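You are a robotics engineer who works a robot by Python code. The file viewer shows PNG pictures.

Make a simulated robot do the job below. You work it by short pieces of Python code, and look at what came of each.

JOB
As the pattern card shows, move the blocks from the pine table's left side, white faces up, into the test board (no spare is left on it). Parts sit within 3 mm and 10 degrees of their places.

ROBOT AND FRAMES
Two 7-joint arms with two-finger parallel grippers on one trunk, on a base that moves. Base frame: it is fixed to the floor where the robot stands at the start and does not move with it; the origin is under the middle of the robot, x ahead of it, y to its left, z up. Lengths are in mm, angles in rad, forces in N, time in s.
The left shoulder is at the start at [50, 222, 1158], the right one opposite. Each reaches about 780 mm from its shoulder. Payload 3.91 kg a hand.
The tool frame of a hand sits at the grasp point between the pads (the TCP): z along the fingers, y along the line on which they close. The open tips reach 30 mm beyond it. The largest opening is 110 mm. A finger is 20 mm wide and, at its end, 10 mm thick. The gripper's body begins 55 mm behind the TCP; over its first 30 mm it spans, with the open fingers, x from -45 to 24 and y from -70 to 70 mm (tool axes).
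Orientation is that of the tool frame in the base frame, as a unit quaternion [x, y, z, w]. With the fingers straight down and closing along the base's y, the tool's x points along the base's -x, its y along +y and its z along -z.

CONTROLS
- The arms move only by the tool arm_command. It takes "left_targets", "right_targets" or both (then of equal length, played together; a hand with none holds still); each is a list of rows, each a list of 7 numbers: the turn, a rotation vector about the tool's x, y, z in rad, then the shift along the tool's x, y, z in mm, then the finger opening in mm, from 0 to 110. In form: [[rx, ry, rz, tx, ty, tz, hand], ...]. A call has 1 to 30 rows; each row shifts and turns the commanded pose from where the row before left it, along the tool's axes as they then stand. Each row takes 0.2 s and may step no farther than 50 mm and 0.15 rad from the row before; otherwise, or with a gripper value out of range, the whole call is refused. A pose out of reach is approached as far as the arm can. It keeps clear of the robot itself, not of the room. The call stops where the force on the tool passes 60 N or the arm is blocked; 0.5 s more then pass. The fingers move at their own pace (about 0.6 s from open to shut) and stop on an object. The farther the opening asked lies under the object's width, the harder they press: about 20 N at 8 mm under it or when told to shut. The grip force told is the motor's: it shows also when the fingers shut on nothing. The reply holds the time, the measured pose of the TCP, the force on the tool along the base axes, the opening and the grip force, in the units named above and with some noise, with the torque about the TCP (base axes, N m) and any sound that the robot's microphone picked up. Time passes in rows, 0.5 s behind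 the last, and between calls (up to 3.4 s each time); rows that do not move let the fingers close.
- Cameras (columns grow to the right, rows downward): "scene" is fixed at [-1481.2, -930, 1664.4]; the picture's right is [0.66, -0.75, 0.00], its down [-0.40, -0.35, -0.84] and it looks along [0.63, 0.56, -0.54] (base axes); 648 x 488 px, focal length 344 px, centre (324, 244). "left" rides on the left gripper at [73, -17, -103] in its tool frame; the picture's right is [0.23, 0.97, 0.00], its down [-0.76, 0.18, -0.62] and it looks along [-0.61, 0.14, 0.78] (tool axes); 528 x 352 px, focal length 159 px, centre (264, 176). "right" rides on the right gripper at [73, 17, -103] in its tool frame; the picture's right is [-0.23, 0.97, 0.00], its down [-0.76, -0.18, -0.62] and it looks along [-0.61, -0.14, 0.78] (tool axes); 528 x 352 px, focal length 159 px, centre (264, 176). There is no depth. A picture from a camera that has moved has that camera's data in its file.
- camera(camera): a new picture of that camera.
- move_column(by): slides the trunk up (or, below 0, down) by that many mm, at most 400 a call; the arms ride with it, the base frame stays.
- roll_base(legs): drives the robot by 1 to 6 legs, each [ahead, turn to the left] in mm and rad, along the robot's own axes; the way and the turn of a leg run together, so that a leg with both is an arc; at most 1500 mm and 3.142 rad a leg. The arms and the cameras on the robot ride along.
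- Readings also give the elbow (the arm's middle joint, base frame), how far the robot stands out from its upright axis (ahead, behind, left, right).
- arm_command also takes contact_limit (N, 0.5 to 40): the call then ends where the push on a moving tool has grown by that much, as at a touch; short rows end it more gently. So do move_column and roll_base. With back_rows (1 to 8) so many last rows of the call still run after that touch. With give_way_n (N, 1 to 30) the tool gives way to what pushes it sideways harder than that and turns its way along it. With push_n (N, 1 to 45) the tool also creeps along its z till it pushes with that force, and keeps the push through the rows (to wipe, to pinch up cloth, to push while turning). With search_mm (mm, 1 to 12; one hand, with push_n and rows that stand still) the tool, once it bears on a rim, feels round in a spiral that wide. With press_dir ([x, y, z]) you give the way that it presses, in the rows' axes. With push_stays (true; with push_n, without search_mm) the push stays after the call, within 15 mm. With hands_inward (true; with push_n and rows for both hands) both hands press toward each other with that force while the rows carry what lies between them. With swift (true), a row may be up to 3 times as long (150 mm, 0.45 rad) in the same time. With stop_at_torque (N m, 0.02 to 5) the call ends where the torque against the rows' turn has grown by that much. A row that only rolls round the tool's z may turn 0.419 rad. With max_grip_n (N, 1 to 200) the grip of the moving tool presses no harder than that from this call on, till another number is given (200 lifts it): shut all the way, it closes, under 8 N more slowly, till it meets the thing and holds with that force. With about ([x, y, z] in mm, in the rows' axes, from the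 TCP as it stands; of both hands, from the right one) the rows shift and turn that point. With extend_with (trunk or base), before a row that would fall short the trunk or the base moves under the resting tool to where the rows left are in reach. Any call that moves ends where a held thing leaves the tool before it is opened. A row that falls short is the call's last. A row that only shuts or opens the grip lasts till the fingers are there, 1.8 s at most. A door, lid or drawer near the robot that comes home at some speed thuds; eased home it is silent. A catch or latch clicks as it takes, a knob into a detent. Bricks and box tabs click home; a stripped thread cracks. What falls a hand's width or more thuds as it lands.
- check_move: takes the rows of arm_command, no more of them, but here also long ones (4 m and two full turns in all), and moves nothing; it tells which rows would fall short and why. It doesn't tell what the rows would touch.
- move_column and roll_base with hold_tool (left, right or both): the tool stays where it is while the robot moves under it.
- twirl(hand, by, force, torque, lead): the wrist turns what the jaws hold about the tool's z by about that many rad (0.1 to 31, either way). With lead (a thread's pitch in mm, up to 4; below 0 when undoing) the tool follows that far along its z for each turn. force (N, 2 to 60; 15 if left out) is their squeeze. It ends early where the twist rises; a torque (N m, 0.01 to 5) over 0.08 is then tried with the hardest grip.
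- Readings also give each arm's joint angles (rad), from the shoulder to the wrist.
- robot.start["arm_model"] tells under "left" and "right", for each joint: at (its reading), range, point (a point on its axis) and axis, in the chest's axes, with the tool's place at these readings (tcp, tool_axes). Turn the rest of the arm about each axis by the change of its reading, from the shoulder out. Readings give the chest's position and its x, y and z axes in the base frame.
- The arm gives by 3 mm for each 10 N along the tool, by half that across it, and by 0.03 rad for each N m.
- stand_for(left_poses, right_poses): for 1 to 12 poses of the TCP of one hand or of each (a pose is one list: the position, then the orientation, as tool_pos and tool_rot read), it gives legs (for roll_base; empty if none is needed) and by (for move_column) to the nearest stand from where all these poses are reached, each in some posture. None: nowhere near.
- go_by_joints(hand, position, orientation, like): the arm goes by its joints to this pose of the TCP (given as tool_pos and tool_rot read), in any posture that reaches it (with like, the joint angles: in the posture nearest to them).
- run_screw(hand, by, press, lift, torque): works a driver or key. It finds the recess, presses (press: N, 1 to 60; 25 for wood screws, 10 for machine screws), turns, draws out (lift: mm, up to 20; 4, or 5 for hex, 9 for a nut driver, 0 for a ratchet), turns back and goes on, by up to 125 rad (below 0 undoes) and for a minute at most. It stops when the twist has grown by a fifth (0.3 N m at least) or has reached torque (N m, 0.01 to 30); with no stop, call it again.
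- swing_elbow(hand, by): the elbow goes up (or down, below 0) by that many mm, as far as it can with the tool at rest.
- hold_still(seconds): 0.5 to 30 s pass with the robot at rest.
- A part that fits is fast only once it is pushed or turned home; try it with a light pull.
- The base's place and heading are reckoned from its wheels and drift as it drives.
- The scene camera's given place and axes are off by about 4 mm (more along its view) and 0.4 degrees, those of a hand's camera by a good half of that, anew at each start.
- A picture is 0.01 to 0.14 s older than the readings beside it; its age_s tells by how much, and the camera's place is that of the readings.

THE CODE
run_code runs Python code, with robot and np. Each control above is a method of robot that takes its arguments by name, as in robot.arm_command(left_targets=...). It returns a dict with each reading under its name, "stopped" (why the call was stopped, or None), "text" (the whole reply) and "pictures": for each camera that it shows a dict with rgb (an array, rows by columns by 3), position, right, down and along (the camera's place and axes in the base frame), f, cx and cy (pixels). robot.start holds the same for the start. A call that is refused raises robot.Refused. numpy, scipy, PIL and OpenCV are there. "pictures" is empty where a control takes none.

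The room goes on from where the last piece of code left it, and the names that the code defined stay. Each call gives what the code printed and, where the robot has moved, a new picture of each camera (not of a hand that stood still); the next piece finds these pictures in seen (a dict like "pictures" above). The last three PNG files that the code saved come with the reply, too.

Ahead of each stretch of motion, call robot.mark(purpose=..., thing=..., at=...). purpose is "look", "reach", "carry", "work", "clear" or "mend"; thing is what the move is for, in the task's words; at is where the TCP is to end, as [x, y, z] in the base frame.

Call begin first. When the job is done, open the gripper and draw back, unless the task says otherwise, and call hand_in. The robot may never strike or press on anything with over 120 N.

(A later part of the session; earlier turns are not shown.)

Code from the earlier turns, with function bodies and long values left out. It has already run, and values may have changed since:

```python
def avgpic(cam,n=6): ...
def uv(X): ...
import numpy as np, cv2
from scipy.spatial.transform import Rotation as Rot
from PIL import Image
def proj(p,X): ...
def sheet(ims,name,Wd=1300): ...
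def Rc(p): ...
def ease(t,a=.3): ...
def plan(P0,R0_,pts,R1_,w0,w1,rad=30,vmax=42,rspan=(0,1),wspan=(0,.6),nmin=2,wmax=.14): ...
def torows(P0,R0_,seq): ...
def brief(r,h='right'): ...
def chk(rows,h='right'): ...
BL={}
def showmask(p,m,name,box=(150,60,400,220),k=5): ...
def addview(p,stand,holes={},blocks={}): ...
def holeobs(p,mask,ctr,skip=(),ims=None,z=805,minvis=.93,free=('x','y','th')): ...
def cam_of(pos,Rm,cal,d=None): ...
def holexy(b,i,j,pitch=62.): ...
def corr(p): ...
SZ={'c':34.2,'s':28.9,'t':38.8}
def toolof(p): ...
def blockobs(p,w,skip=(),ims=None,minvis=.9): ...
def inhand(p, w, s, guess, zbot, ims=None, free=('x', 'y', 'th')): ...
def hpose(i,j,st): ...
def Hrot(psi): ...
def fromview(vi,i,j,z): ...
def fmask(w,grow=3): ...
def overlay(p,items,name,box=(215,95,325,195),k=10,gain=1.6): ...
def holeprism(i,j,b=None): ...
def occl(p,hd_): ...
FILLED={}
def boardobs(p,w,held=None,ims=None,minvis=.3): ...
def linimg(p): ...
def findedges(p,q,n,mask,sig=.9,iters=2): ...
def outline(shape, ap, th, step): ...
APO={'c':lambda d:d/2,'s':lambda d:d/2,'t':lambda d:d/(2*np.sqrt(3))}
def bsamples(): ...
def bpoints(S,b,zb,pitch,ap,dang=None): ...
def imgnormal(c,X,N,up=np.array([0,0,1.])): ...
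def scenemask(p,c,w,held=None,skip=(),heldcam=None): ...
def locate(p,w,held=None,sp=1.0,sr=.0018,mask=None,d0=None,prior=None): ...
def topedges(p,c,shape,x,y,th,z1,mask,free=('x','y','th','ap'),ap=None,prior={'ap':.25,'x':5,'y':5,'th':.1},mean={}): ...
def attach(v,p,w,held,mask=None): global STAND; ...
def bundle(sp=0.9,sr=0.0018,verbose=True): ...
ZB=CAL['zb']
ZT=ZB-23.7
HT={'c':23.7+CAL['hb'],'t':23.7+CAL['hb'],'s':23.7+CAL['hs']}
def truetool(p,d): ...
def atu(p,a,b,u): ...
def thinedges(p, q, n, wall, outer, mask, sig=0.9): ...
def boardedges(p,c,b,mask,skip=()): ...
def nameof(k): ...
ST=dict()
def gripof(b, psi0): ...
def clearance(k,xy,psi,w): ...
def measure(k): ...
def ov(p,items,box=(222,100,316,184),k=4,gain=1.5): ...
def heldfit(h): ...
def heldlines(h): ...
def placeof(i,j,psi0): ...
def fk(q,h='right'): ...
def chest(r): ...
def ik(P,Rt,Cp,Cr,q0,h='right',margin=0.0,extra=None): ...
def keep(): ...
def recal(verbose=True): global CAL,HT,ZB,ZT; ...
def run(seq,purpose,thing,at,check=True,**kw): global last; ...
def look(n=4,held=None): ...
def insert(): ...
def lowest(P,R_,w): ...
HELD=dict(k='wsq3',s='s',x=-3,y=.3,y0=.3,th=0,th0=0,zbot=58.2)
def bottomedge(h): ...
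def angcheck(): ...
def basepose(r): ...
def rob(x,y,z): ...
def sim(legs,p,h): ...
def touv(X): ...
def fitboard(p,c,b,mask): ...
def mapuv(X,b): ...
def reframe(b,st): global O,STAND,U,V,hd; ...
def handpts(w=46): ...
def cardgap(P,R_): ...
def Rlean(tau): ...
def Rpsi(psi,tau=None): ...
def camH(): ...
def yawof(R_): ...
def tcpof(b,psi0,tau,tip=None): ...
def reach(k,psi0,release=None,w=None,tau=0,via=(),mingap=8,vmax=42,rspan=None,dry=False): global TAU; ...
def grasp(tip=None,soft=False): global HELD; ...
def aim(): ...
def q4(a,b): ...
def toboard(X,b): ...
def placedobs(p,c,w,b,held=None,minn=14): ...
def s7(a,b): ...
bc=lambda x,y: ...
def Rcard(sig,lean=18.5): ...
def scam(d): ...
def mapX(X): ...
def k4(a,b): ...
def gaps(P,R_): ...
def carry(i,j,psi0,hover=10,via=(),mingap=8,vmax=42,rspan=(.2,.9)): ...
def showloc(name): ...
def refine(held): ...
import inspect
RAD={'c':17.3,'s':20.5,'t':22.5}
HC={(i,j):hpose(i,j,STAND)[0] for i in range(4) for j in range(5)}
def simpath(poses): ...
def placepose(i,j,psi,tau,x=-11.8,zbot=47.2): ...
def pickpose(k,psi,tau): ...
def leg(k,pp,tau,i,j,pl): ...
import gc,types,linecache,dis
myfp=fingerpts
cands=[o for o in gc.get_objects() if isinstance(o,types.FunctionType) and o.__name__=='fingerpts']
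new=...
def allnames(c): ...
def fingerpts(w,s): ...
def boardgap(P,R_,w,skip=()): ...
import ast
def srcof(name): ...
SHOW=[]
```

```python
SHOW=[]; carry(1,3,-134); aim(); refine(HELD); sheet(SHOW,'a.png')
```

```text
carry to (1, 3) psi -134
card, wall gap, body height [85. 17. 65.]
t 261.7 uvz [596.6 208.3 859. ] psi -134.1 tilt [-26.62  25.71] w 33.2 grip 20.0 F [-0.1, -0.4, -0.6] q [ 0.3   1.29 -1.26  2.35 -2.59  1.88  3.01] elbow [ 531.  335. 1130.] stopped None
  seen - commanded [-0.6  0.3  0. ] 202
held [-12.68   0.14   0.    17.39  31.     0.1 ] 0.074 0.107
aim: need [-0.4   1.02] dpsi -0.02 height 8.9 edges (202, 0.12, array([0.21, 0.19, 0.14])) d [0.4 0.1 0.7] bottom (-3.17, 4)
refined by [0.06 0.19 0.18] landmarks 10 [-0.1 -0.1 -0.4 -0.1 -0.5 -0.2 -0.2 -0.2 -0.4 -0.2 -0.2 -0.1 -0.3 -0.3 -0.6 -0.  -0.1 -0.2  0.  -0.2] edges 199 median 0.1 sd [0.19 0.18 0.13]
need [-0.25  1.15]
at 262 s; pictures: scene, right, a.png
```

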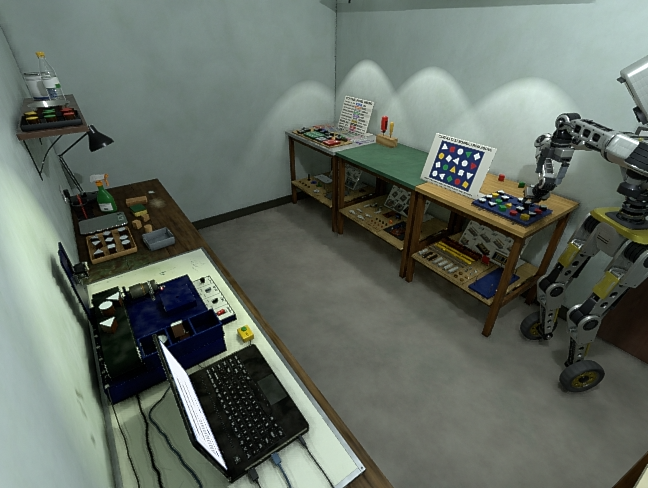

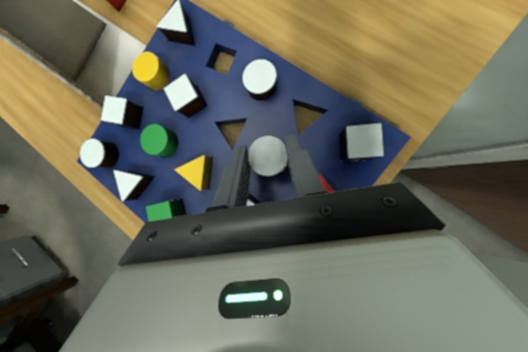

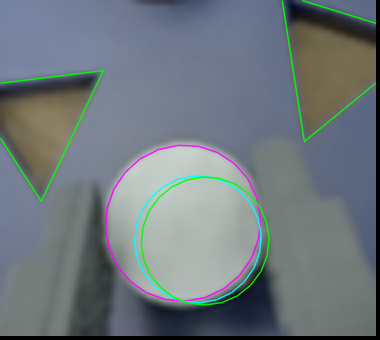

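```python
print(boardgap(ST['goal'],Rpsi(ST['gpsi']),50))
SHOW=[]; insert()
for psi,tau in [(-138,-32),(-138,-36)]:
    reach('rsq',psi,release='c',tau=tau,dry=True)
Pp,Rp,ps=pickpose('rsq',-138,-32); x=-np.linalg.norm(Pp[:2]-[BL['rsq']['x'],BL['rsq']['y']])
for pl in (-171,-81,9):
    Pq,Rq=placepose(0,1,pl,-32,x=x,zbot=Pp[2]-ZT); print(pl,boardgap(Pq,Rq,45),gaps(Pq,Rq))
```

```text
({(2, 3): 4.1, (1, 4): 7.4}, 3.9)
t 263.6 uvz [596.7 208.5 837.9] psi -133.8 tilt [-26.44  25.94] w 33.0 grip 19.7 F [0.3, -0.3, 0.4] q [ 0.28  1.24 -1.28  2.27 -2.62  1.85  3.01] elbow [ 536.  329. 1112.] stopped stopped in row 6 (right hand): the force on the tool changed by as much as was asked; the commanded pose now lies on the row's line, as far along as the tool got
end - goal [-0.3 -0.8 -0.3]
reach rsq psi -137.7 near {}
card, wall gap, body height [63. 14. 69.]
reach rsq psi -137.7 near {}
card, wall gap, body height [63. 21. 67.]
-171 ({(0, 0): 5.7, (0, 2): 9.5}, 5.0) (np.float64(70.2213738550933), np.float64(286.86085339650293), np.float64(82.20699466090093))
-81 ({(1, 1): 7.0}, 5.0) (np.float64(92.50341794210334), np.float64(243.1961233107441), np.float64(82.20699466090093))
9 ({(0, 0): 4.3, (0, 2): 10.8}, 5.0) (np.float64(61.5737337887316), np.float64(139.49113914344434), np.float64(82.20699466090093))
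at 264 s; pictures: scene, right
```

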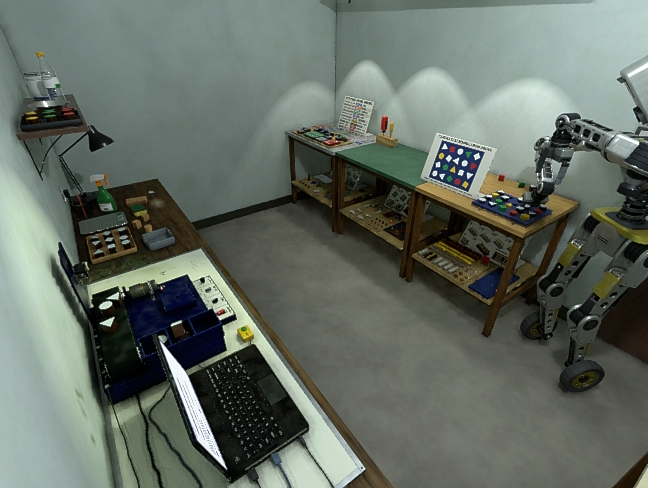

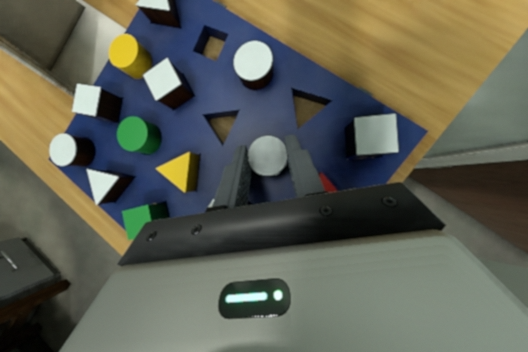

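```python
s0=[(ST['P']+[0,0,45],ST['R'])]; print(simpath(s0+leg('rsq',-138,-33,0,1,-81))[:300])
SHOW=[]; reach('rsq',-138,release='c',tau=-33)
```

```text
every row is in reach
reach rsq psi -137.7 near {}
card, wall gap, body height [64. 16. 69.]
t 268.1 uvz [264.9 531.5 870. ] psi -137.8 tilt [-21.22  22.9 ] w 46.5 grip 0.1 F [0.2, 0.6, -0.5] q [ 0.18  1.64 -1.6   0.88 -1.03  0.34  1.18] elbow [ 536.  374. 1221.] stopped None
at 268 s; pictures: scene, right
```

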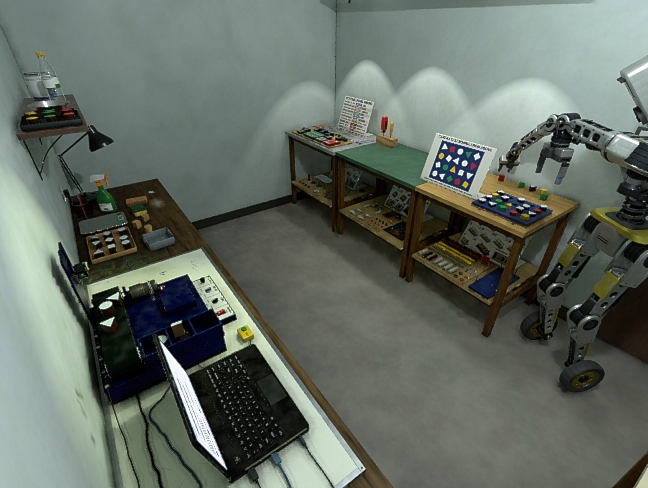

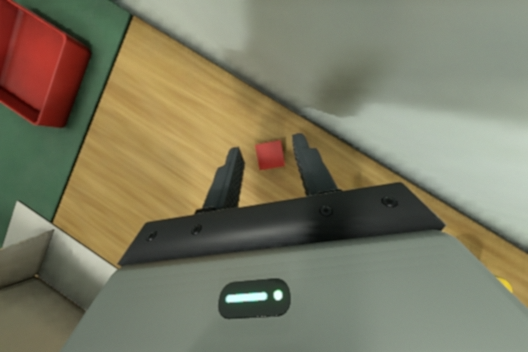

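```python
SHOW=[]; grasp(); sheet(SHOW,'a.png'); print(HELD)
```

```text
seen - commanded [ 1.8 -1.1 -2.5] None
measure rsq area [ 1.58 -0.26 -3.37  4.44] edge [ 1.28  0.2  -2.12 14.25 32.    0.13]
shift [-0.7  1.7] psi -139.8 gaps [137.  15.  71.]
t 270.0 uvz [266.4 529.8 830.2] psi -139.8 tilt [-19.79  24.05] w 28.6 grip 19.2 F [0.5, 0.4, -0.1] q [ 0.16  1.48 -1.59  0.7  -0.98  0.38  1.16] elbow [ 533.  366. 1177.] stopped None
  seen - commanded [ 1.2 -2.6 -1.2] None
zbot 50.1 planned x -11.1
held [-12.43   0.1   -0.22  14.6   25.     0.12] 0.063 0.35
{'k': 'rsq', 's': 's', 'x': np.float64(-12.429528959341233), 'y': np.float64(0.10005999044893002), 'y0': np.float64(0.09999999999998199), 'th': np.float64(1.5669533031661564), 'th0': np.float64(1.5707963267948966), 'zbot': np.float64(50.101647270733565)}
at 270 s; pictures: scene, right, a.png
```

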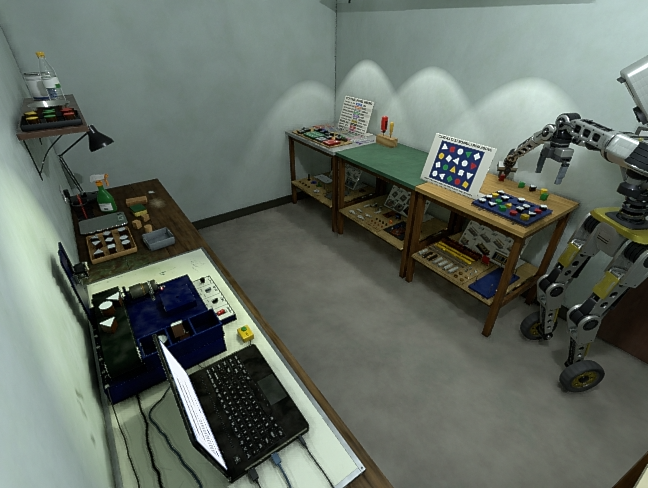

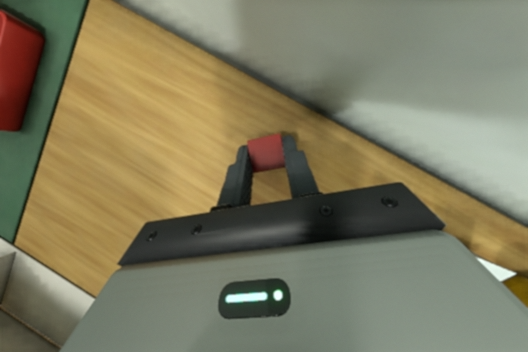

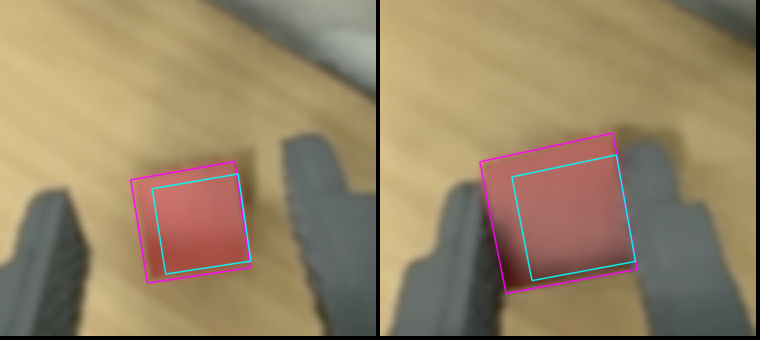

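```python
SHOW=[]; carry(0,1,-81,rspan=(.3,.95)); aim(); refine(HELD); sheet(SHOW,'a.png')
```

```text
carry to (0, 1) psi -80.4
card, wall gap, body height [63. 15. 76.]
t 273.7 uvz [475.1 280.  863.2] psi -80.6 tilt [-30.63  -5.1 ] w 28.6 grip 19.3 F [0.0, -0.3, -0.8] q [ 1.65  2.32 -2.43  2.2  -2.85  0.77  1.42] elbow [ 695.  503. 1189.] stopped None
  seen - commanded [-0.  -0.5 -2.2] 86
held [-12.45   0.1    0.14  14.38  34.     0.04] 0.044 0.35
aim: need [2.03 1.32] dpsi -0.27 height 9.0 edges (86, 0.09, array([0.38, 0.35, 0.29])) d [-0.4  0.4 -0.8] bottom None
refined by [-0.26  0.08  0.24] landmarks 8 [-0.2 -0.1 -0.1 -0.1 -0.1 -0.2 -0.  -0.  -0.2  0.  -0.2 -0.1 -0.2 -0.2 -0.1 -0.1] edges 85 median 0.06 sd [0.32 0.28 0.25]
need [2.08 1.59]
at 274 s; pictures: scene, right, a.png
```

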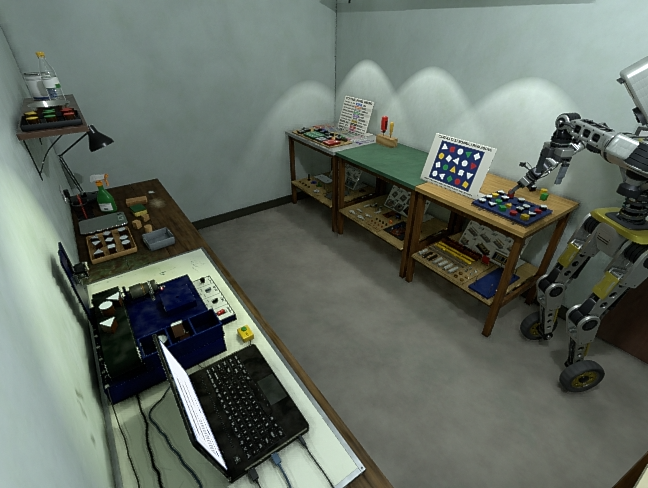

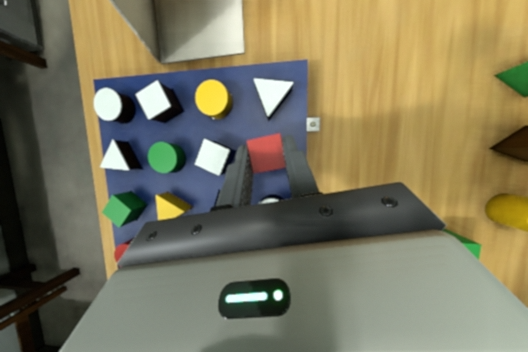

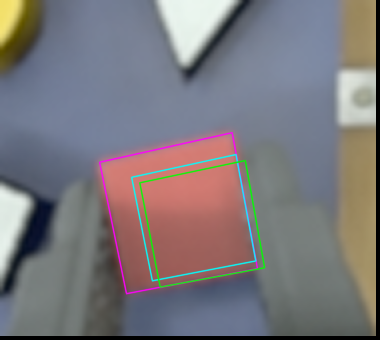

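```python
print(boardgap(ST['goal'],Rpsi(ST['gpsi']),45))
SHOW=[]; insert()
for psi,tau in [(-39,15),(-39,20),(-39,25)]:
    try: reach('gtri',psi,release='s',tau=tau,dry=True)
    except Exception as ex: print(ex)
Pp,Rp,ps=pickpose('gtri',-39,18); x=np.linalg.norm(Pp[:2]-[BL['gtri']['x'],BL['gtri']['y']]); print(x)
for pl in (-76,-16,44):
    Pq,Rq=placepose(0,3,pl,18,x=x,zbot=Pp[2]-ZT); print(pl,boardgap(Pq,Rq,49),gaps(Pq,Rq))
```

```text
({(1, 1): 7.1}, 5.5)
t 275.3 uvz [477.2 282.6 838.4] psi -80.6 tilt [-30.76  -5.13] w 28.6 grip 19.3 F [0.8, 0.6, 1.2] q [ 1.88  2.46 -2.54  2.12 -2.85  0.79  1.2 ] elbow [ 727.  505. 1139.] stopped None
  seen - commanded [ 0.5 -0.2  1.1] 92
end - goal [ 0.5 -0.2 -1.4]
reach gtri psi -39.1 near {}
card, wall gap, body height [74.  5. 80.]
card or wall
reach gtri psi -39.1 near {}
card, wall gap, body height [69. 11. 80.]
reach gtri psi -39.1 near {}
card, wall gap, body height [65. 17. 80.]
8.677947481667806
-76 ({(1, 3): 6.5}, 3.7) (np.float64(100.8452118024885), np.float64(259.7265843072226), np.float64(103.9045489694638))
-16 ({(0, 4): 5.3, (0, 2): 6.3}, 3.7) (np.float64(167.57776313731722), np.float64(286.30972212424575), np.float64(103.9045489694638))
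44 ({(0, 4): 8.1, (1, 3): 13.1}, 3.7) (np.float64(194.23990618887046), np.float64(266.9871338477752), np.float64(103.9045489694638))
at 275 s; pictures: scene, right
```

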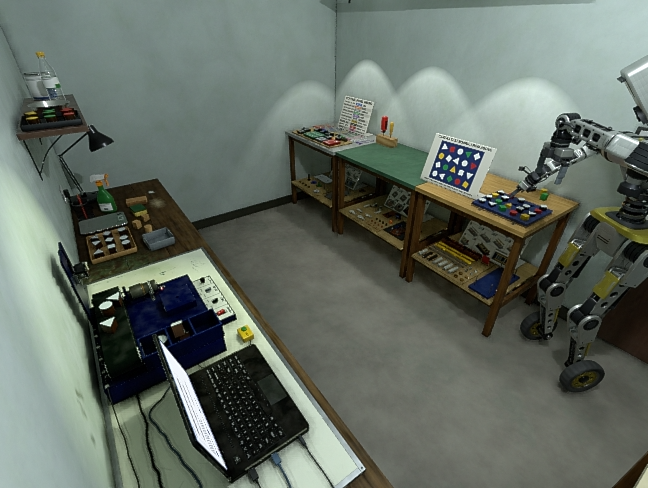

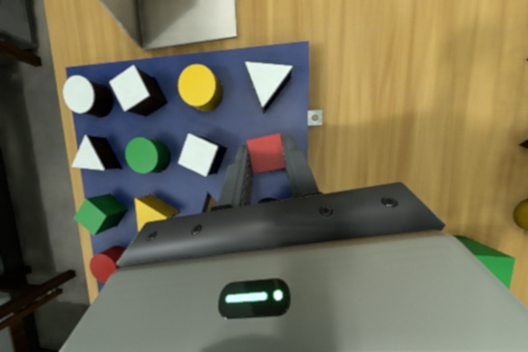

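```python
s0=[(ST['P']+[0,0,45],ST['R'])]; t1=simpath(s0+leg('gtri',-39,22,0,3,-16)); print(t1[:400]); print(simpath(s0+leg('gtri',-39,22,0,3,-16)+leg('wtri3',-23,20,1,2,9))[:400])
assert 'every row' in t1
SHOW=[]; reach('gtri',-39,release='s',tau=22,rspan=(.15,.75))
```

```text
every row is in reach
every row is in reach
reach gtri psi -39.1 near {}
card, wall gap, body height [50. 13. 80.]
t 279.8 uvz [385.1 533.9 868.2] psi -39.1 tilt [13.32 16.66] w 49.9 grip 0.1 F [0.1, 0.3, 0.3] q [ 1.21  1.75 -2.37  0.88 -0.97  1.04 -0.91] elbow [ 559.  410. 1220.] stopped None
at 280 s; pictures: scene, right
```

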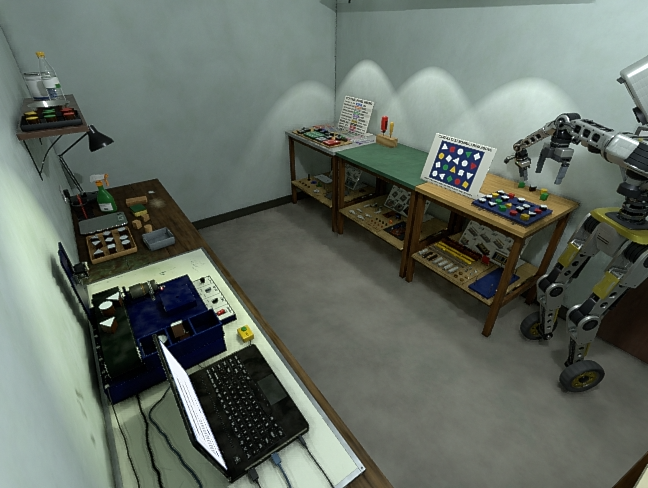

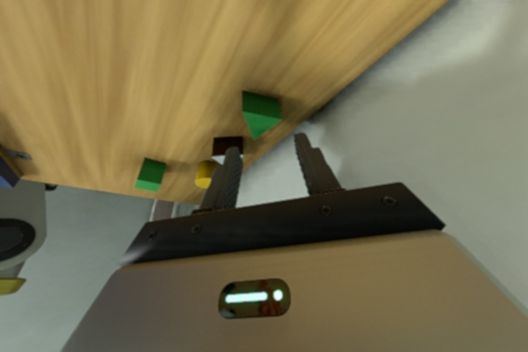

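```python
import copy
bak=copy.deepcopy(BL['gtri']); SHOW=[]; look(); measure('gtri'); sheet(SHOW,'a.png'); print(bak,BL['gtri'], touv(BL['gtri']['x'],BL['gtri']['y']) if False else '')
```

```text
seen - commanded [ 1.4 -1.3 -0. ] None
measure gtri area [0.92 3.39 0.48 3.74] edge [ 0.94  2.89 -0.54 11.32 56.    0.13]
{'shape': 't', 'x': np.float64(915.5708552112101), 'y': np.float64(-542.4633419171184), 'th': np.float64(-2.5045883725816944)} {'shape': 't', 'x': np.float64(916.5062038965317), 'y': np.float64(-539.5780515195607), 'th': np.float64(-2.514068722791969)}
at 280 s; pictures: a.png
```

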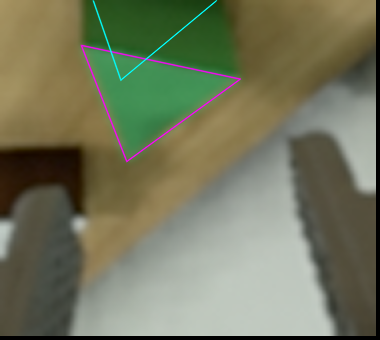

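```python
SHOW=[]; grasp(); sheet(SHOW,'a.png'); print(HELD)
```

```text
seen - commanded [ 1.4 -1.3 -0. ] None
measure gtri area [0.06 0.52 1.15 3.97] edge [ 0.    0.    0.02 11.31 56.    0.12]
shift [-0.4  4.2] psi -39.6 gaps [167.  13.  91.]
t 281.5 uvz [381.6 531.9 830.1] psi -39.7 tilt [13.49 16.46] w 33.2 grip 20.2 F [-1.4, -0.8, 0.2] q [ 0.87  1.48 -2.58  0.69 -0.29  0.93 -1.14] elbow [ 526.  358. 1188.] stopped None
  seen - commanded [ 1.4 -1.4  0.8] None
zbot 49.7 planned x 8.0
held [ 7.44 -5.46  0.24 11.49 19.    0.06] 0.464 0.498
{'k': 'gtri', 's': 't', 'x': np.float64(7.435217155130061), 'y': np.float64(-5.459091979845168), 'y0': np.float64(-5.450000000000003), 'th': np.float64(-1.5665380162239966), 'th0': np.float64(-1.5707963267948966), 'zbot': np.float64(49.664473798640984)}
at 282 s; pictures: scene, right, a.png
```

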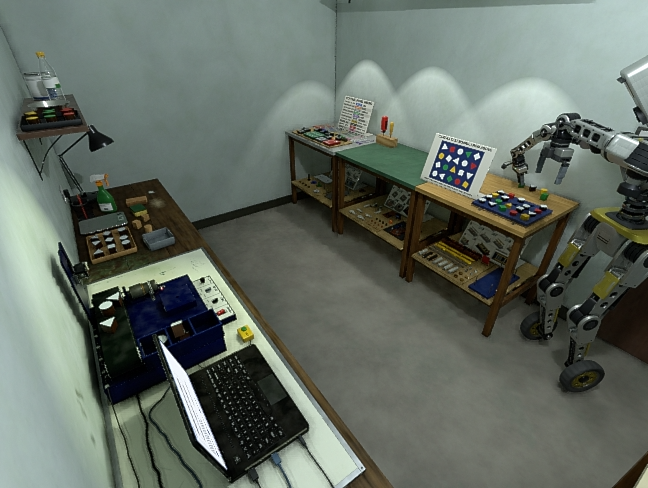

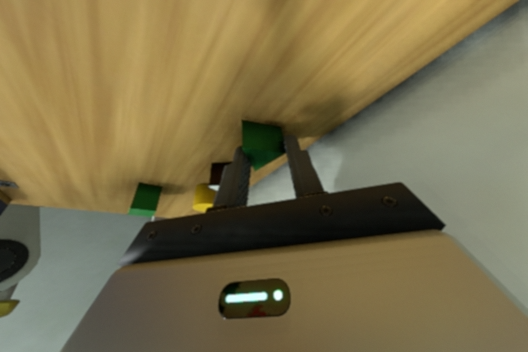

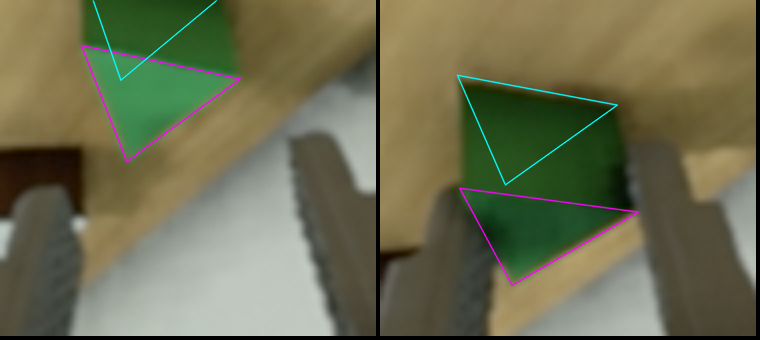

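```python
SHOW=[]; carry(0,3,-16); aim(); refine(HELD); sheet(SHOW,'a.png')
```

```text
carry to (0, 3) psi -15.9
card, wall gap, body height [51. 13. 96.]
t 284.9 uvz [578.6 271.1 864. ] psi -16.1 tilt [ 6.04 20.51] w 33.2 grip 20.4 F [0.1, -0.3, -0.1] q [ 0.61  1.78 -1.55  2.22 -1.92  1.1   0.32] elbow [ 551.  393. 1260.] stopped None
  seen - commanded [0.1 0.1 1.2] 65
held [ 8.48 -5.89  2.09 11.11 25.    0.3 ] 0.145 0.661
aim: need [1.06 0.1 ] dpsi -1.63 height 10.5 edges (65, 0.12, array([0.23, 0.2 , 0.22])) d [ 0.   0.3 -0.8] bottom (0.58, 19)
Traceback (most recent call last):
  File "code114", line 1, in <module>
    SHOW=[]; carry(0,3,-16); aim(); refine(HELD); sheet(SHOW,'a.png')
                             ~~~^^
Exception: look again
at 285 s; pictures: scene, right
```

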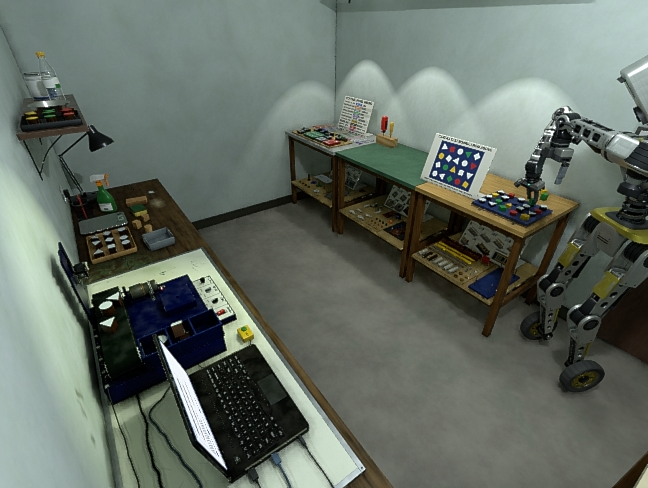

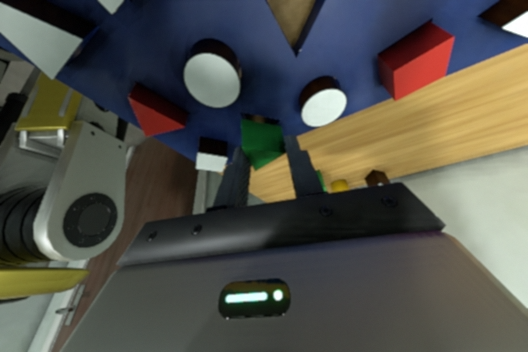

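```python
print(HELD)
p=ST['p']; im=p['rgb'].astype(float)
g=(np.clip(im/255*2.2,0,1)**.8*255).astype(np.uint8)
crop=cv2.resize(g[95:185,220:310],None,fx=9,fy=9,interpolation=cv2.INTER_CUBIC)
Image.fromarray(crop).save('b.png'); sheet(SHOW,'a.png')
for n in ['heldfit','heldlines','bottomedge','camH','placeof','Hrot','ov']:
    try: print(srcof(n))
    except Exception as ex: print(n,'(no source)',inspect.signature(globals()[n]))
```

```text
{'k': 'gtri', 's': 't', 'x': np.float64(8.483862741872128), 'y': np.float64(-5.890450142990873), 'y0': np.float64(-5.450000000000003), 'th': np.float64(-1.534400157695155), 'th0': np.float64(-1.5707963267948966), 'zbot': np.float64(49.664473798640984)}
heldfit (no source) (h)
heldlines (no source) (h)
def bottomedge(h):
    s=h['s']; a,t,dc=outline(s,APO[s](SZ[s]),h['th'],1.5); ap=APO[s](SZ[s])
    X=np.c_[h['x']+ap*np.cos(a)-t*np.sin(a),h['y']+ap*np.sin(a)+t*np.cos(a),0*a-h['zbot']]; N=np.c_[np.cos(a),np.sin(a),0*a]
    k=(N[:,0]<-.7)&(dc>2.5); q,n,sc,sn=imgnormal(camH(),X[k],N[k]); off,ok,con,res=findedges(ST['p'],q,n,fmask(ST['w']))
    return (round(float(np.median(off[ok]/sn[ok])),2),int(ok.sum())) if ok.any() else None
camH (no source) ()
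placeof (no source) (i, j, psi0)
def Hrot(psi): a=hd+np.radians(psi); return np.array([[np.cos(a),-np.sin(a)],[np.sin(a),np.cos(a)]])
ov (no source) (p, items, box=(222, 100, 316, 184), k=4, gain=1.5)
at 285 s; pictures: b.png, a.png
```

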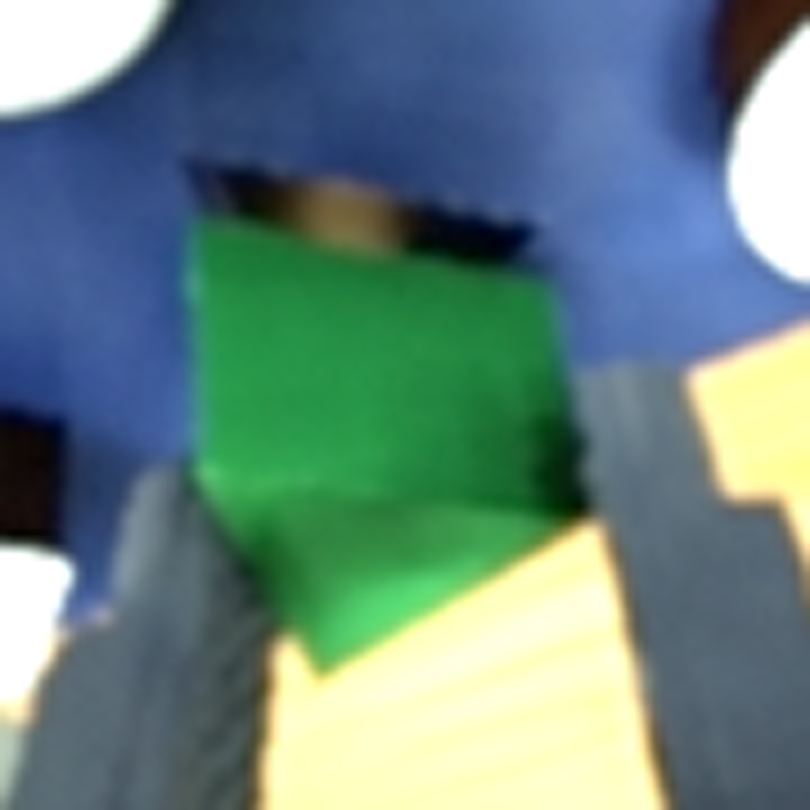

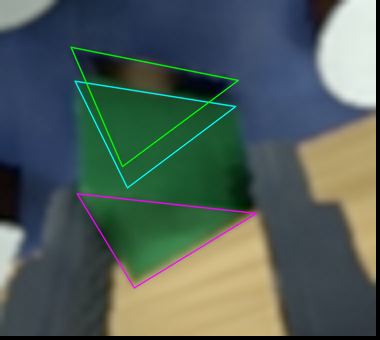

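```python
print(srcof('findedges')); print(srcof('imgnormal')); print(srcof('outline')); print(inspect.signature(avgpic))
print(camH())
```

```text
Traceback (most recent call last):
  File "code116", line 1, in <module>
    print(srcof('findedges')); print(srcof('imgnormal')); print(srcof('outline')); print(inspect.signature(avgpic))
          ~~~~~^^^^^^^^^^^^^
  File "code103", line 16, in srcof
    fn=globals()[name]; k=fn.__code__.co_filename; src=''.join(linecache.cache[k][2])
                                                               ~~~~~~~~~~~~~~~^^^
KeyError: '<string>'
at 285 s; pictures: none, as the robot has not moved
```

```python
from scipy.ndimage import map_coordinates
from scipy.optimize import least_squares
cH=camH(); print({k:np.round(v,3) for k,v in cH.items() if k!='rgb'})
ims=[robot.camera(camera='right')['pictures']['right']['rgb'].astype(float) for _ in range(6)]
IMG=np.mean(ims,0)
def triverts(x,y,th,ap): return np.array([[x+2*ap*np.cos(th+np.pi/3+k*2*np.pi/3),y+2*ap*np.sin(th+np.pi/3+k*2*np.pi/3)] for k in range(3)])
ap=APO['t'](SZ['t']); print('ap',ap)
hl=heldlines(HELD); print([np.round(np.array(a[0]),1) if isinstance(a,tuple) else a for a in hl])
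for th in (HELD['th0'],HELD['th0']+np.pi):
    vv=triverts(8,HELD['y0'],th,ap); print(np.round(vv,1), np.round(proj(cH,np.c_[vv,np.full(3,-HELD['zbot'])]),1).tolist())
```

```text
{'position': array([-105.127,   14.325,   66.473]), 'right': array([0.214, 0.973, 0.085]), 'down': array([ 0.47 , -0.179,  0.864]), 'along': array([ 0.856, -0.145, -0.496]), 'f': np.float64(159.2), 'cx': np.float64(264.0), 'cy': np.float64(176.0)}
ap 11.20059522227874
Traceback (most recent call last):
  File "code117", line 8, in <module>
    hl=heldlines(HELD); print([np.round(np.array(a[0]),1) if isinstance(a,tuple) else a for a in hl])
                               ~~~~~~~~^^^^^^^^^^^^^^^^^^
TypeError: unsupported operand type(s) for *: 'dict' and 'float'
at 285 s; pictures: none, as the robot has not moved
```

```python
for th in (HELD['th0'],HELD['th0']+np.pi):
    vv=triverts(8,HELD['y0'],th,ap); print(np.round(vv,1).tolist(), np.round(proj(cH,np.c_[vv,np.full(3,-HELD['zbot'])]),1).tolist(), np.round(proj(cH,np.c_[vv,np.full(3,HT['t']-HELD['zbot'])]),1).tolist())
def edgeoff(img,q,n,feat,r=3.0):
    t=np.arange(-r,r+.01,.1); out=[]
    for a,b in zip(q,n):
        pts=a[None]+t[:,None]*b[None]-PIX0
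        v=map_coordinates(feat,[pts[:,1],pts[:,0]],order=3,mode='nearest'); g_=np.gradient(v,t); sg=np.sign(v[-8:].mean()-v[:8].mean()); g_=g_*sg
        i=g_.argmax(); m=(abs(t-t[i])<1.3)&(g_>0); out.append(((t[m]*g_[m]).sum()/g_[m].sum(),g_[i]))
    return np.array(out)
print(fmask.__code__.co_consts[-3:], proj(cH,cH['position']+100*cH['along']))
```

```text
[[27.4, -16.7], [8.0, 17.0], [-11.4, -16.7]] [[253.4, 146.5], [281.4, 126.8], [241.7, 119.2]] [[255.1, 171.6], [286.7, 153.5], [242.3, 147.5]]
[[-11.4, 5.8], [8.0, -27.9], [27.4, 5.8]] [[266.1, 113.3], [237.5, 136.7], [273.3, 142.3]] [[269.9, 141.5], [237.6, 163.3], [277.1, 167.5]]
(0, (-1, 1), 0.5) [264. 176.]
at 285 s; pictures: none, as the robot has not moved
```

```python
PIX0=np.array([.5,.5]); LUM=IMG@[.3,.59,.11]; GRN=IMG[...,1]-IMG[...,2]*.8-IMG[...,0]*.2; GG=IMG[...,1]
def tri_edges(x,y,th,zb,pit=0):
    v=triverts(0,0,th,ap); Rm=Rot.from_rotvec([0,pit,0]); zg=-zb+HT['t']-8
    f=lambda p,z:Rm.apply(np.r_[p,z-zg])+[x,y,zg]
    A,B,C=[f(p,-zb) for p in v]; At,Bt,Ct=[f(p,-zb+HT['t']) for p in v]
    return dict(botCB=(C,B),topCB=(Ct,Bt),topBA=(Bt,At),topCA=(Ct,At),verC=(C,Ct),verB=(B,Bt))
spec=dict(botCB=([.15,.2,.25,.62,.7,.78,.86],GG),topCB=([.35,.45,.55,.65,.75],GG),topBA=([.25,.35,.45,.55,.65,.75,.85],LUM),verC=([.15,.25,.35,.45,.55,.65,.75],GRN),verB=([.1,.17,.24,.31],GRN))
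E=tri_edges(8,HELD['y0'],HELD['th0'],HELD['zbot']); OBS=[]
for k,(ts,feat) in spec.items():
    a,b=E[k]; q=proj(cH,np.array([a+(b-a)*t for t in ts])); d=q[-1]-q[0]; d/=np.linalg.norm(d); n=np.array([-d[1],d[0]])
    o=edgeoff(IMG,q,[n]*len(q),feat,2.5); print(k,np.round(n,2),np.round(o[:,0],2),np.round(o[:,1]))
    OBS.append((k,np.array(ts),q+o[:,:1]*n,n))
def res(pv,free):
    d=dict(x=8,y=HELD['y0'],th=HELD['th0'],zb=HELD['zbot'],pit=0); d0=dict(d); d.update(zip(free,pv)); E=tri_edges(**d); r=[]
    for k,ts,q,n in OBS:
        a,b=E[k]; r+=list(((proj(cH,np.array([a+(b-a)*t for t in ts]))-q)@n)/(.2*np.sqrt(len(ts))))
    sd=dict(x=3,y=.3,th=.01,zb=1.,pit=.02)
    return np.r_[r,[(d[k]-d0[k])/sd[k] for k in free]]
for free in (['x'],['x','zb'],['x','zb','y','th'],['x','zb','y','th','pit']):
    d0=dict(x=8,y=HELD['y0'],th=HELD['th0'],zb=HELD['zbot'],pit=0); s=least_squares(res,[d0[k] for k in free],args=(free,)); print(dict(zip(free,np.round(s.x,3))),round(2*s.cost,2),np.round(np.sqrt(np.diag(np.linalg.inv(s.jac.T@s.jac))),2))
```

```text
botCB [-0.19  0.98] [-0.78 -0.39 -0.21 -0.62 -0.47 -0.63 -0.59] [17. 14. 10. 18. 16. 16. 13.]
topCB [-0.13  0.99] [ 0.48  0.34  0.37  0.15 -0.11] [ 8.  4.  3. 10. 14.]
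topBA [-0.5  -0.87] [0.63 0.49 0.5  0.4  0.49 0.3  0.41] [40. 34. 29. 30. 28. 31. 35.]
verC [-1.    0.02] [0.69 0.8  0.69 0.4  0.29 0.2  0.1 ] [14. 15. 15. 16. 16. 17. 18.]
verB [-0.98  0.19] [0.12 0.39 0.13 0.31] [14. 14. 14. 14.]
{'x': np.float64(7.572)} 17.21 [0.16]
{'x': np.float64(6.859), 'zb': np.float64(49.002)} 14.13 [0.43 0.37]
{'x': np.float64(7.119), 'zb': np.float64(49.248), 'y': np.float64(-5.643), 'th': np.float64(-1.572)} 11.62 [0.52 0.45 0.12 0.01]
{'x': np.float64(7.6), 'zb': np.float64(49.65), 'y': np.float64(-5.642), 'th': np.float64(-1.57), 'pit': np.float64(0.024)} 5.72 [0.56 0.48 0.12 0.01 0.01]
at 285 s; pictures: none, as the robot has not moved
```

```python
HELD.update(x=7.1,y=-5.6,th=HELD['th0']); refine(HELD); print(ST['gpsi'],boardgap(ST['goal'],Rpsi(ST['gpsi']),49))
SHOW=[]; insert(); sheet(SHOW,'a.png')
```

```text
refined by [0.   0.01 0.02] landmarks 1 [0.  0.4] edges 65 median 0.05 sd [0.24 0.21 0.22]
need [ 2.23 -0.54]
-15.645525376040656 ({(0, 4): 10.0, (0, 2): 1.4}, 4.1)
t 286.9 uvz [581.3 273.1 839. ] psi -15.6 tilt [ 5.85 20.54] w 33.2 grip 20.0 F [0.6, -0.4, 1.2] q [ 0.58  1.71 -1.58  2.16 -1.97  1.06  0.35] elbow [ 544.  385. 1243.] stopped stopped in row 6 (right hand): the force on the tool changed by as much as was asked; the commanded pose now lies on the row's line, as far along as the tool got
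end - goal [ 0.  -0.2 -0.5]
at 287 s; pictures: scene, right, a.png
```

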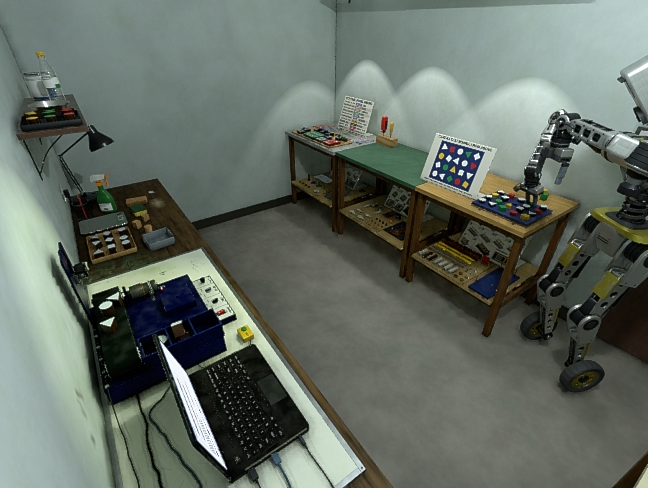

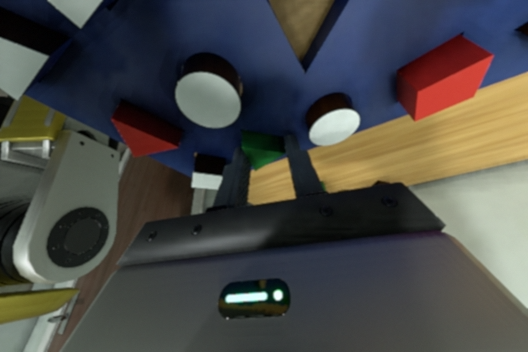

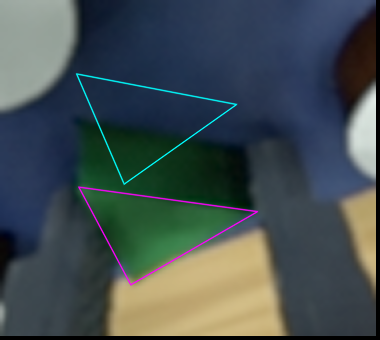

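```python
def dryseq(*a,**k):
    global torows
    cap=[]; old=torows
    def tr(P0,R0_,seq): cap.append(seq); return old(P0,R0_,seq)
    torows=tr
    try: reach(*a,dry=True,**k)
    finally: torows=old
    return cap[0]
sq=dryseq('wtri3',-23,release='t',tau=20)
for P_,Rr,w_ in sq[:8]: print(uv(P_),round(w_,1),boardgap(P_,Rr,w_,skip=[(0,3)]))
Pp,Rp,ps=pickpose('wtri3',-23,20)
for pl in (-51,9,69):
    Pq=np.r_[HC[(1,2)]-Hrot(pl)@np.array([7.5,-5.5]),ZB-14+49.7]; Pq2=np.r_[HC[(1,2)]-Hrot(pl)@np.array([7.5,5.5]),ZB-14+49.7]; print(pl,boardgap(Pq,Rpsi(pl,20),42),boardgap(Pq2,Rpsi(pl,20),42),gaps(Pq,Rpsi(pl,20)))
print(tcpof(BL['wtri3'],-23,20)[0][:2]-[BL['wtri3']['x'],BL['wtri3']['y']], Hrot(-23).T@([BL['wtri3']['x'],BL['wtri3']['y']]-Pp[:2]))
```

```text
reach wtri3 psi -23.0 near {}
card, wall gap, body height [80. 20. 93.]
[580. 273. 839.] 45.3 ({(0, 4): 11.5, (0, 2): 3.4}, 3.5)
[580. 273. 844.] 45.3 ({(0, 4): 11.8, (0, 2): 4.5}, 9.2)
[580. 273. 861.] 45.3 ({(0, 2): 10.5}, 26.2)
[576. 282. 886.] 45.3 ({}, 51.1)
[559. 316. 889.] 46.2 ({}, 54.1)
[541. 353. 889.] 47.2 ({}, 54.1)
[524. 390. 889.] 48.1 ({}, 54.1)
[506. 427. 889.] 49.0 ({}, 54.1)
-51 ({(1, 1): 12.6, (2, 2): 11.1, (0, 2): 12.3}, 4.1) ({(2, 2): 6.6}, 4.1) (np.float64(43.95317368315165), np.float64(321.6426915677988), np.float64(102.87461070340896))
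9 ({(1, 1): 2.9}, 4.1) ({(1, 1): 13.5, (1, 3): 5.6}, 4.1) (np.float64(120.49454823906831), np.float64(355.81227819800995), np.float64(102.87461070340896))
69 ({(2, 2): 0.0}, 4.1) ({(2, 2): 9.8, (0, 2): 6.3}, 4.1) (np.float64(146.78279888483598), np.float64(326.6198381836879), np.float64(102.87461070340896))
[-2.4689263   8.87200022] [ 7.34901571 -5.54977054]
at 287 s; pictures: scene
```

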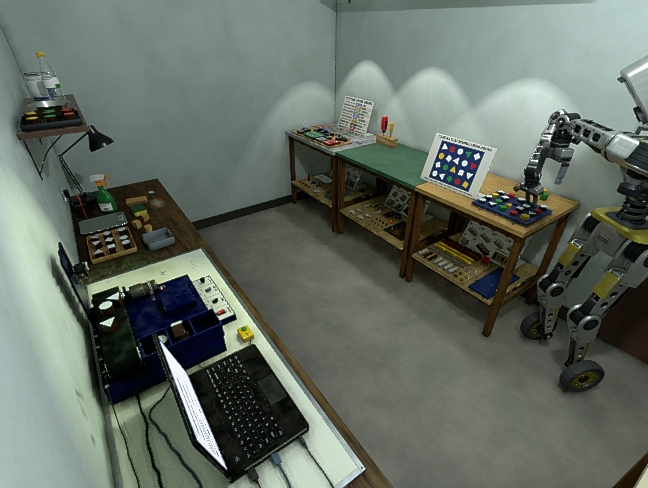

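```python
SHOW=[]; reach('wtri3',-23,release='t',tau=16)
look(); measure('wtri3'); sheet(SHOW,'a.png')
```

```text
reach wtri3 psi -23.0 near {}
card, wall gap, body height [81. 14. 96.]
t 290.0 uvz [455.8 534.5 869.9] psi -22.7 tilt [ 6.33 15.11] w 49.1 grip 0.0 F [0.3, 0.2, -0.4] q [ 0.86  2.   -2.14  1.39 -1.1   0.68 -1.  ] elbow [ 598.  444. 1285.] stopped None
  seen - commanded [ 0.3 -0.5  1.5] None
measure wtri3 area [ 0.14  2.13 -0.1   6.3 ] edge [ 0.41  1.92 -0.15 11.62 60.    0.07]
at 290 s; pictures: scene, right, a.png
```

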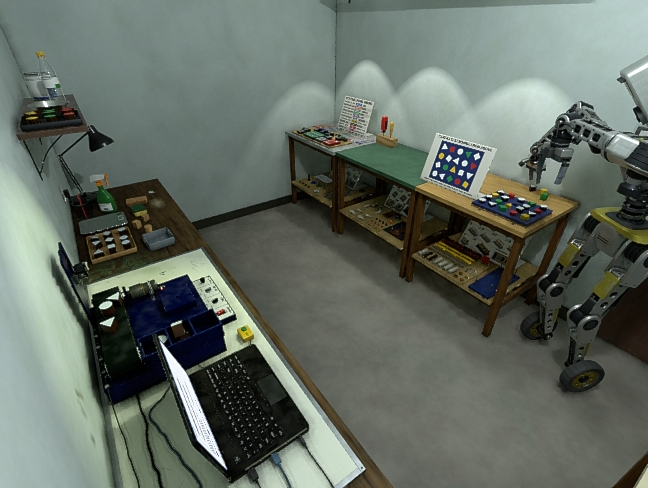

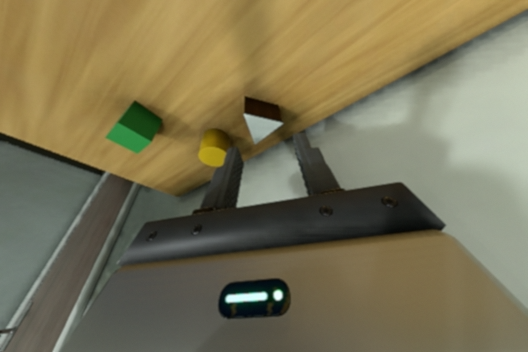

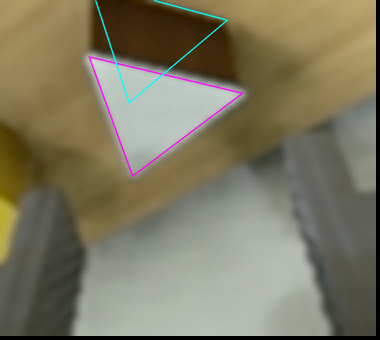

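```python
SHOW=[]; grasp(); sheet(SHOW,'a.png'); print(HELD)
```

```text
seen - commanded [ 0.3 -0.5  1.5] None
measure wtri3 area [-0.27  0.2   0.05  6.61] edge [ 0.01  0.    0.02 11.62 60.    0.07]
shift [0.2 2.4] psi -23.1 gaps [165.  14.  96.]
t 291.7 uvz [452.9 533.9 830.3] psi -23.3 tilt [ 6.26 14.65] w 33.0 grip 20.1 F [-0.2, 0.9, 0.2] q [ 1.02  1.89 -2.35  1.29 -1.03  0.61 -1.02] elbow [ 580.  433. 1255.] stopped None
  seen - commanded [-0.4 -0.1  1.5] None
zbot 49.4 planned x 6.0
held [ 5.84 -5.44  0.39 11.51 39.    0.12] 0.072 0.388
{'k': 'wtri3', 's': 't', 'x': np.float64(5.835014204146316), 'y': np.float64(-5.443892790227612), 'y0': np.float64(-5.4500000000000535), 'th': np.float64(-1.564044834104428), 'th0': np.float64(-1.5707963267948966), 'zbot': np.float64(49.42990778608407)}
at 292 s; pictures: scene, right, a.png
```

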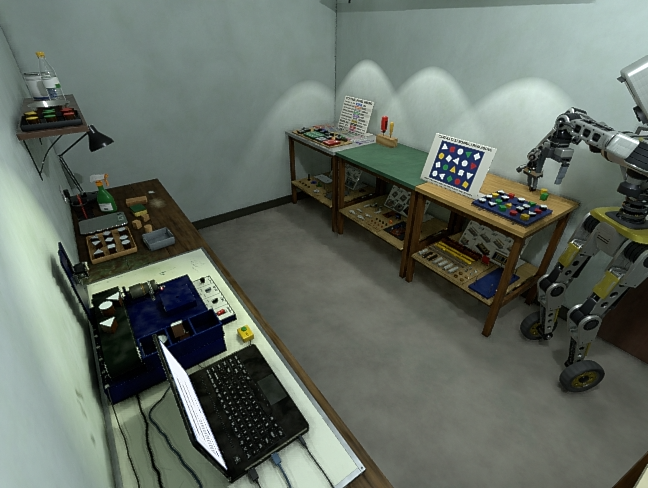

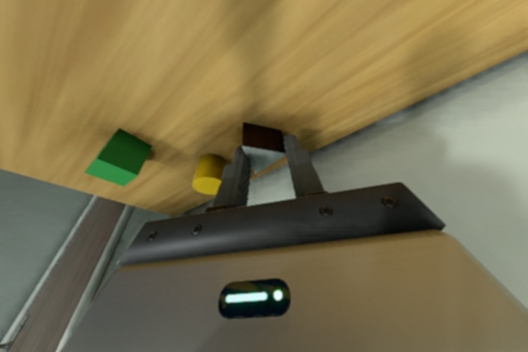

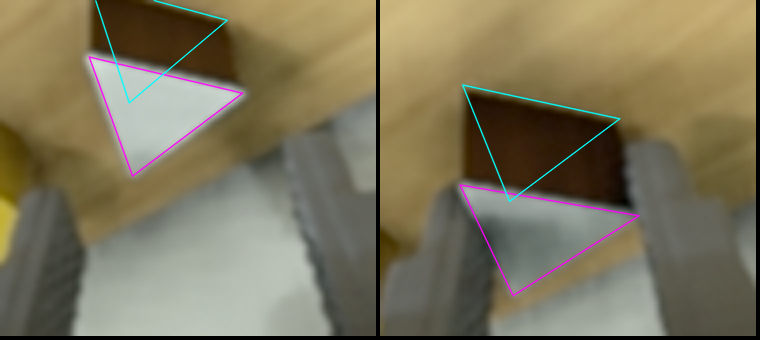

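```python
SHOW=[]; carry(1,2,9); aim(); refine(HELD); sheet(SHOW,'a.png'); print(HELD, boardgap(ST['goal'],Rpsi(ST['gpsi']),42))
```

```text
carry to (1, 2) psi 9.0
card, wall gap, body height [ 71.  15. 101.]
t 294.0 uvz [485.9 387.4 901. ] psi -9.9 tilt [ 2.46 15.2 ] w 23.2 grip 0.1 F [0.0, 0.2, -0.7] q [ 0.56  2.09 -1.64  1.95 -1.59  0.74 -0.44] elbow [ 596.  420. 1334.] stopped stopped in row 9 (right hand): the held thing left the tool; the commanded pose is now the measured one
Traceback (most recent call last):
  File "code124", line 1, in <module>
    SHOW=[]; carry(1,2,9); aim(); refine(HELD); sheet(SHOW,'a.png'); print(HELD, boardgap(ST['goal'],Rpsi(ST['gpsi']),42))
             ~~~~~^^^^^^^
  File "code87", line 11, in carry
    run(seq,'carry',nameof(h['k']),tgt-[0,0,hover+14],check=False); ST.update(hole=(i,j),psi=psi)
    ~~~^^^^^^^^^^^^^^^^^^^^^^^^^^^^^^^^^^^^^^^^^^^^^^^^^^^^^^^^^^^
Exception: stopped: stopped in row 9 (right hand): the held thing left the tool; the commanded pose is now the measured one
at 294 s; pictures: scene, right
```

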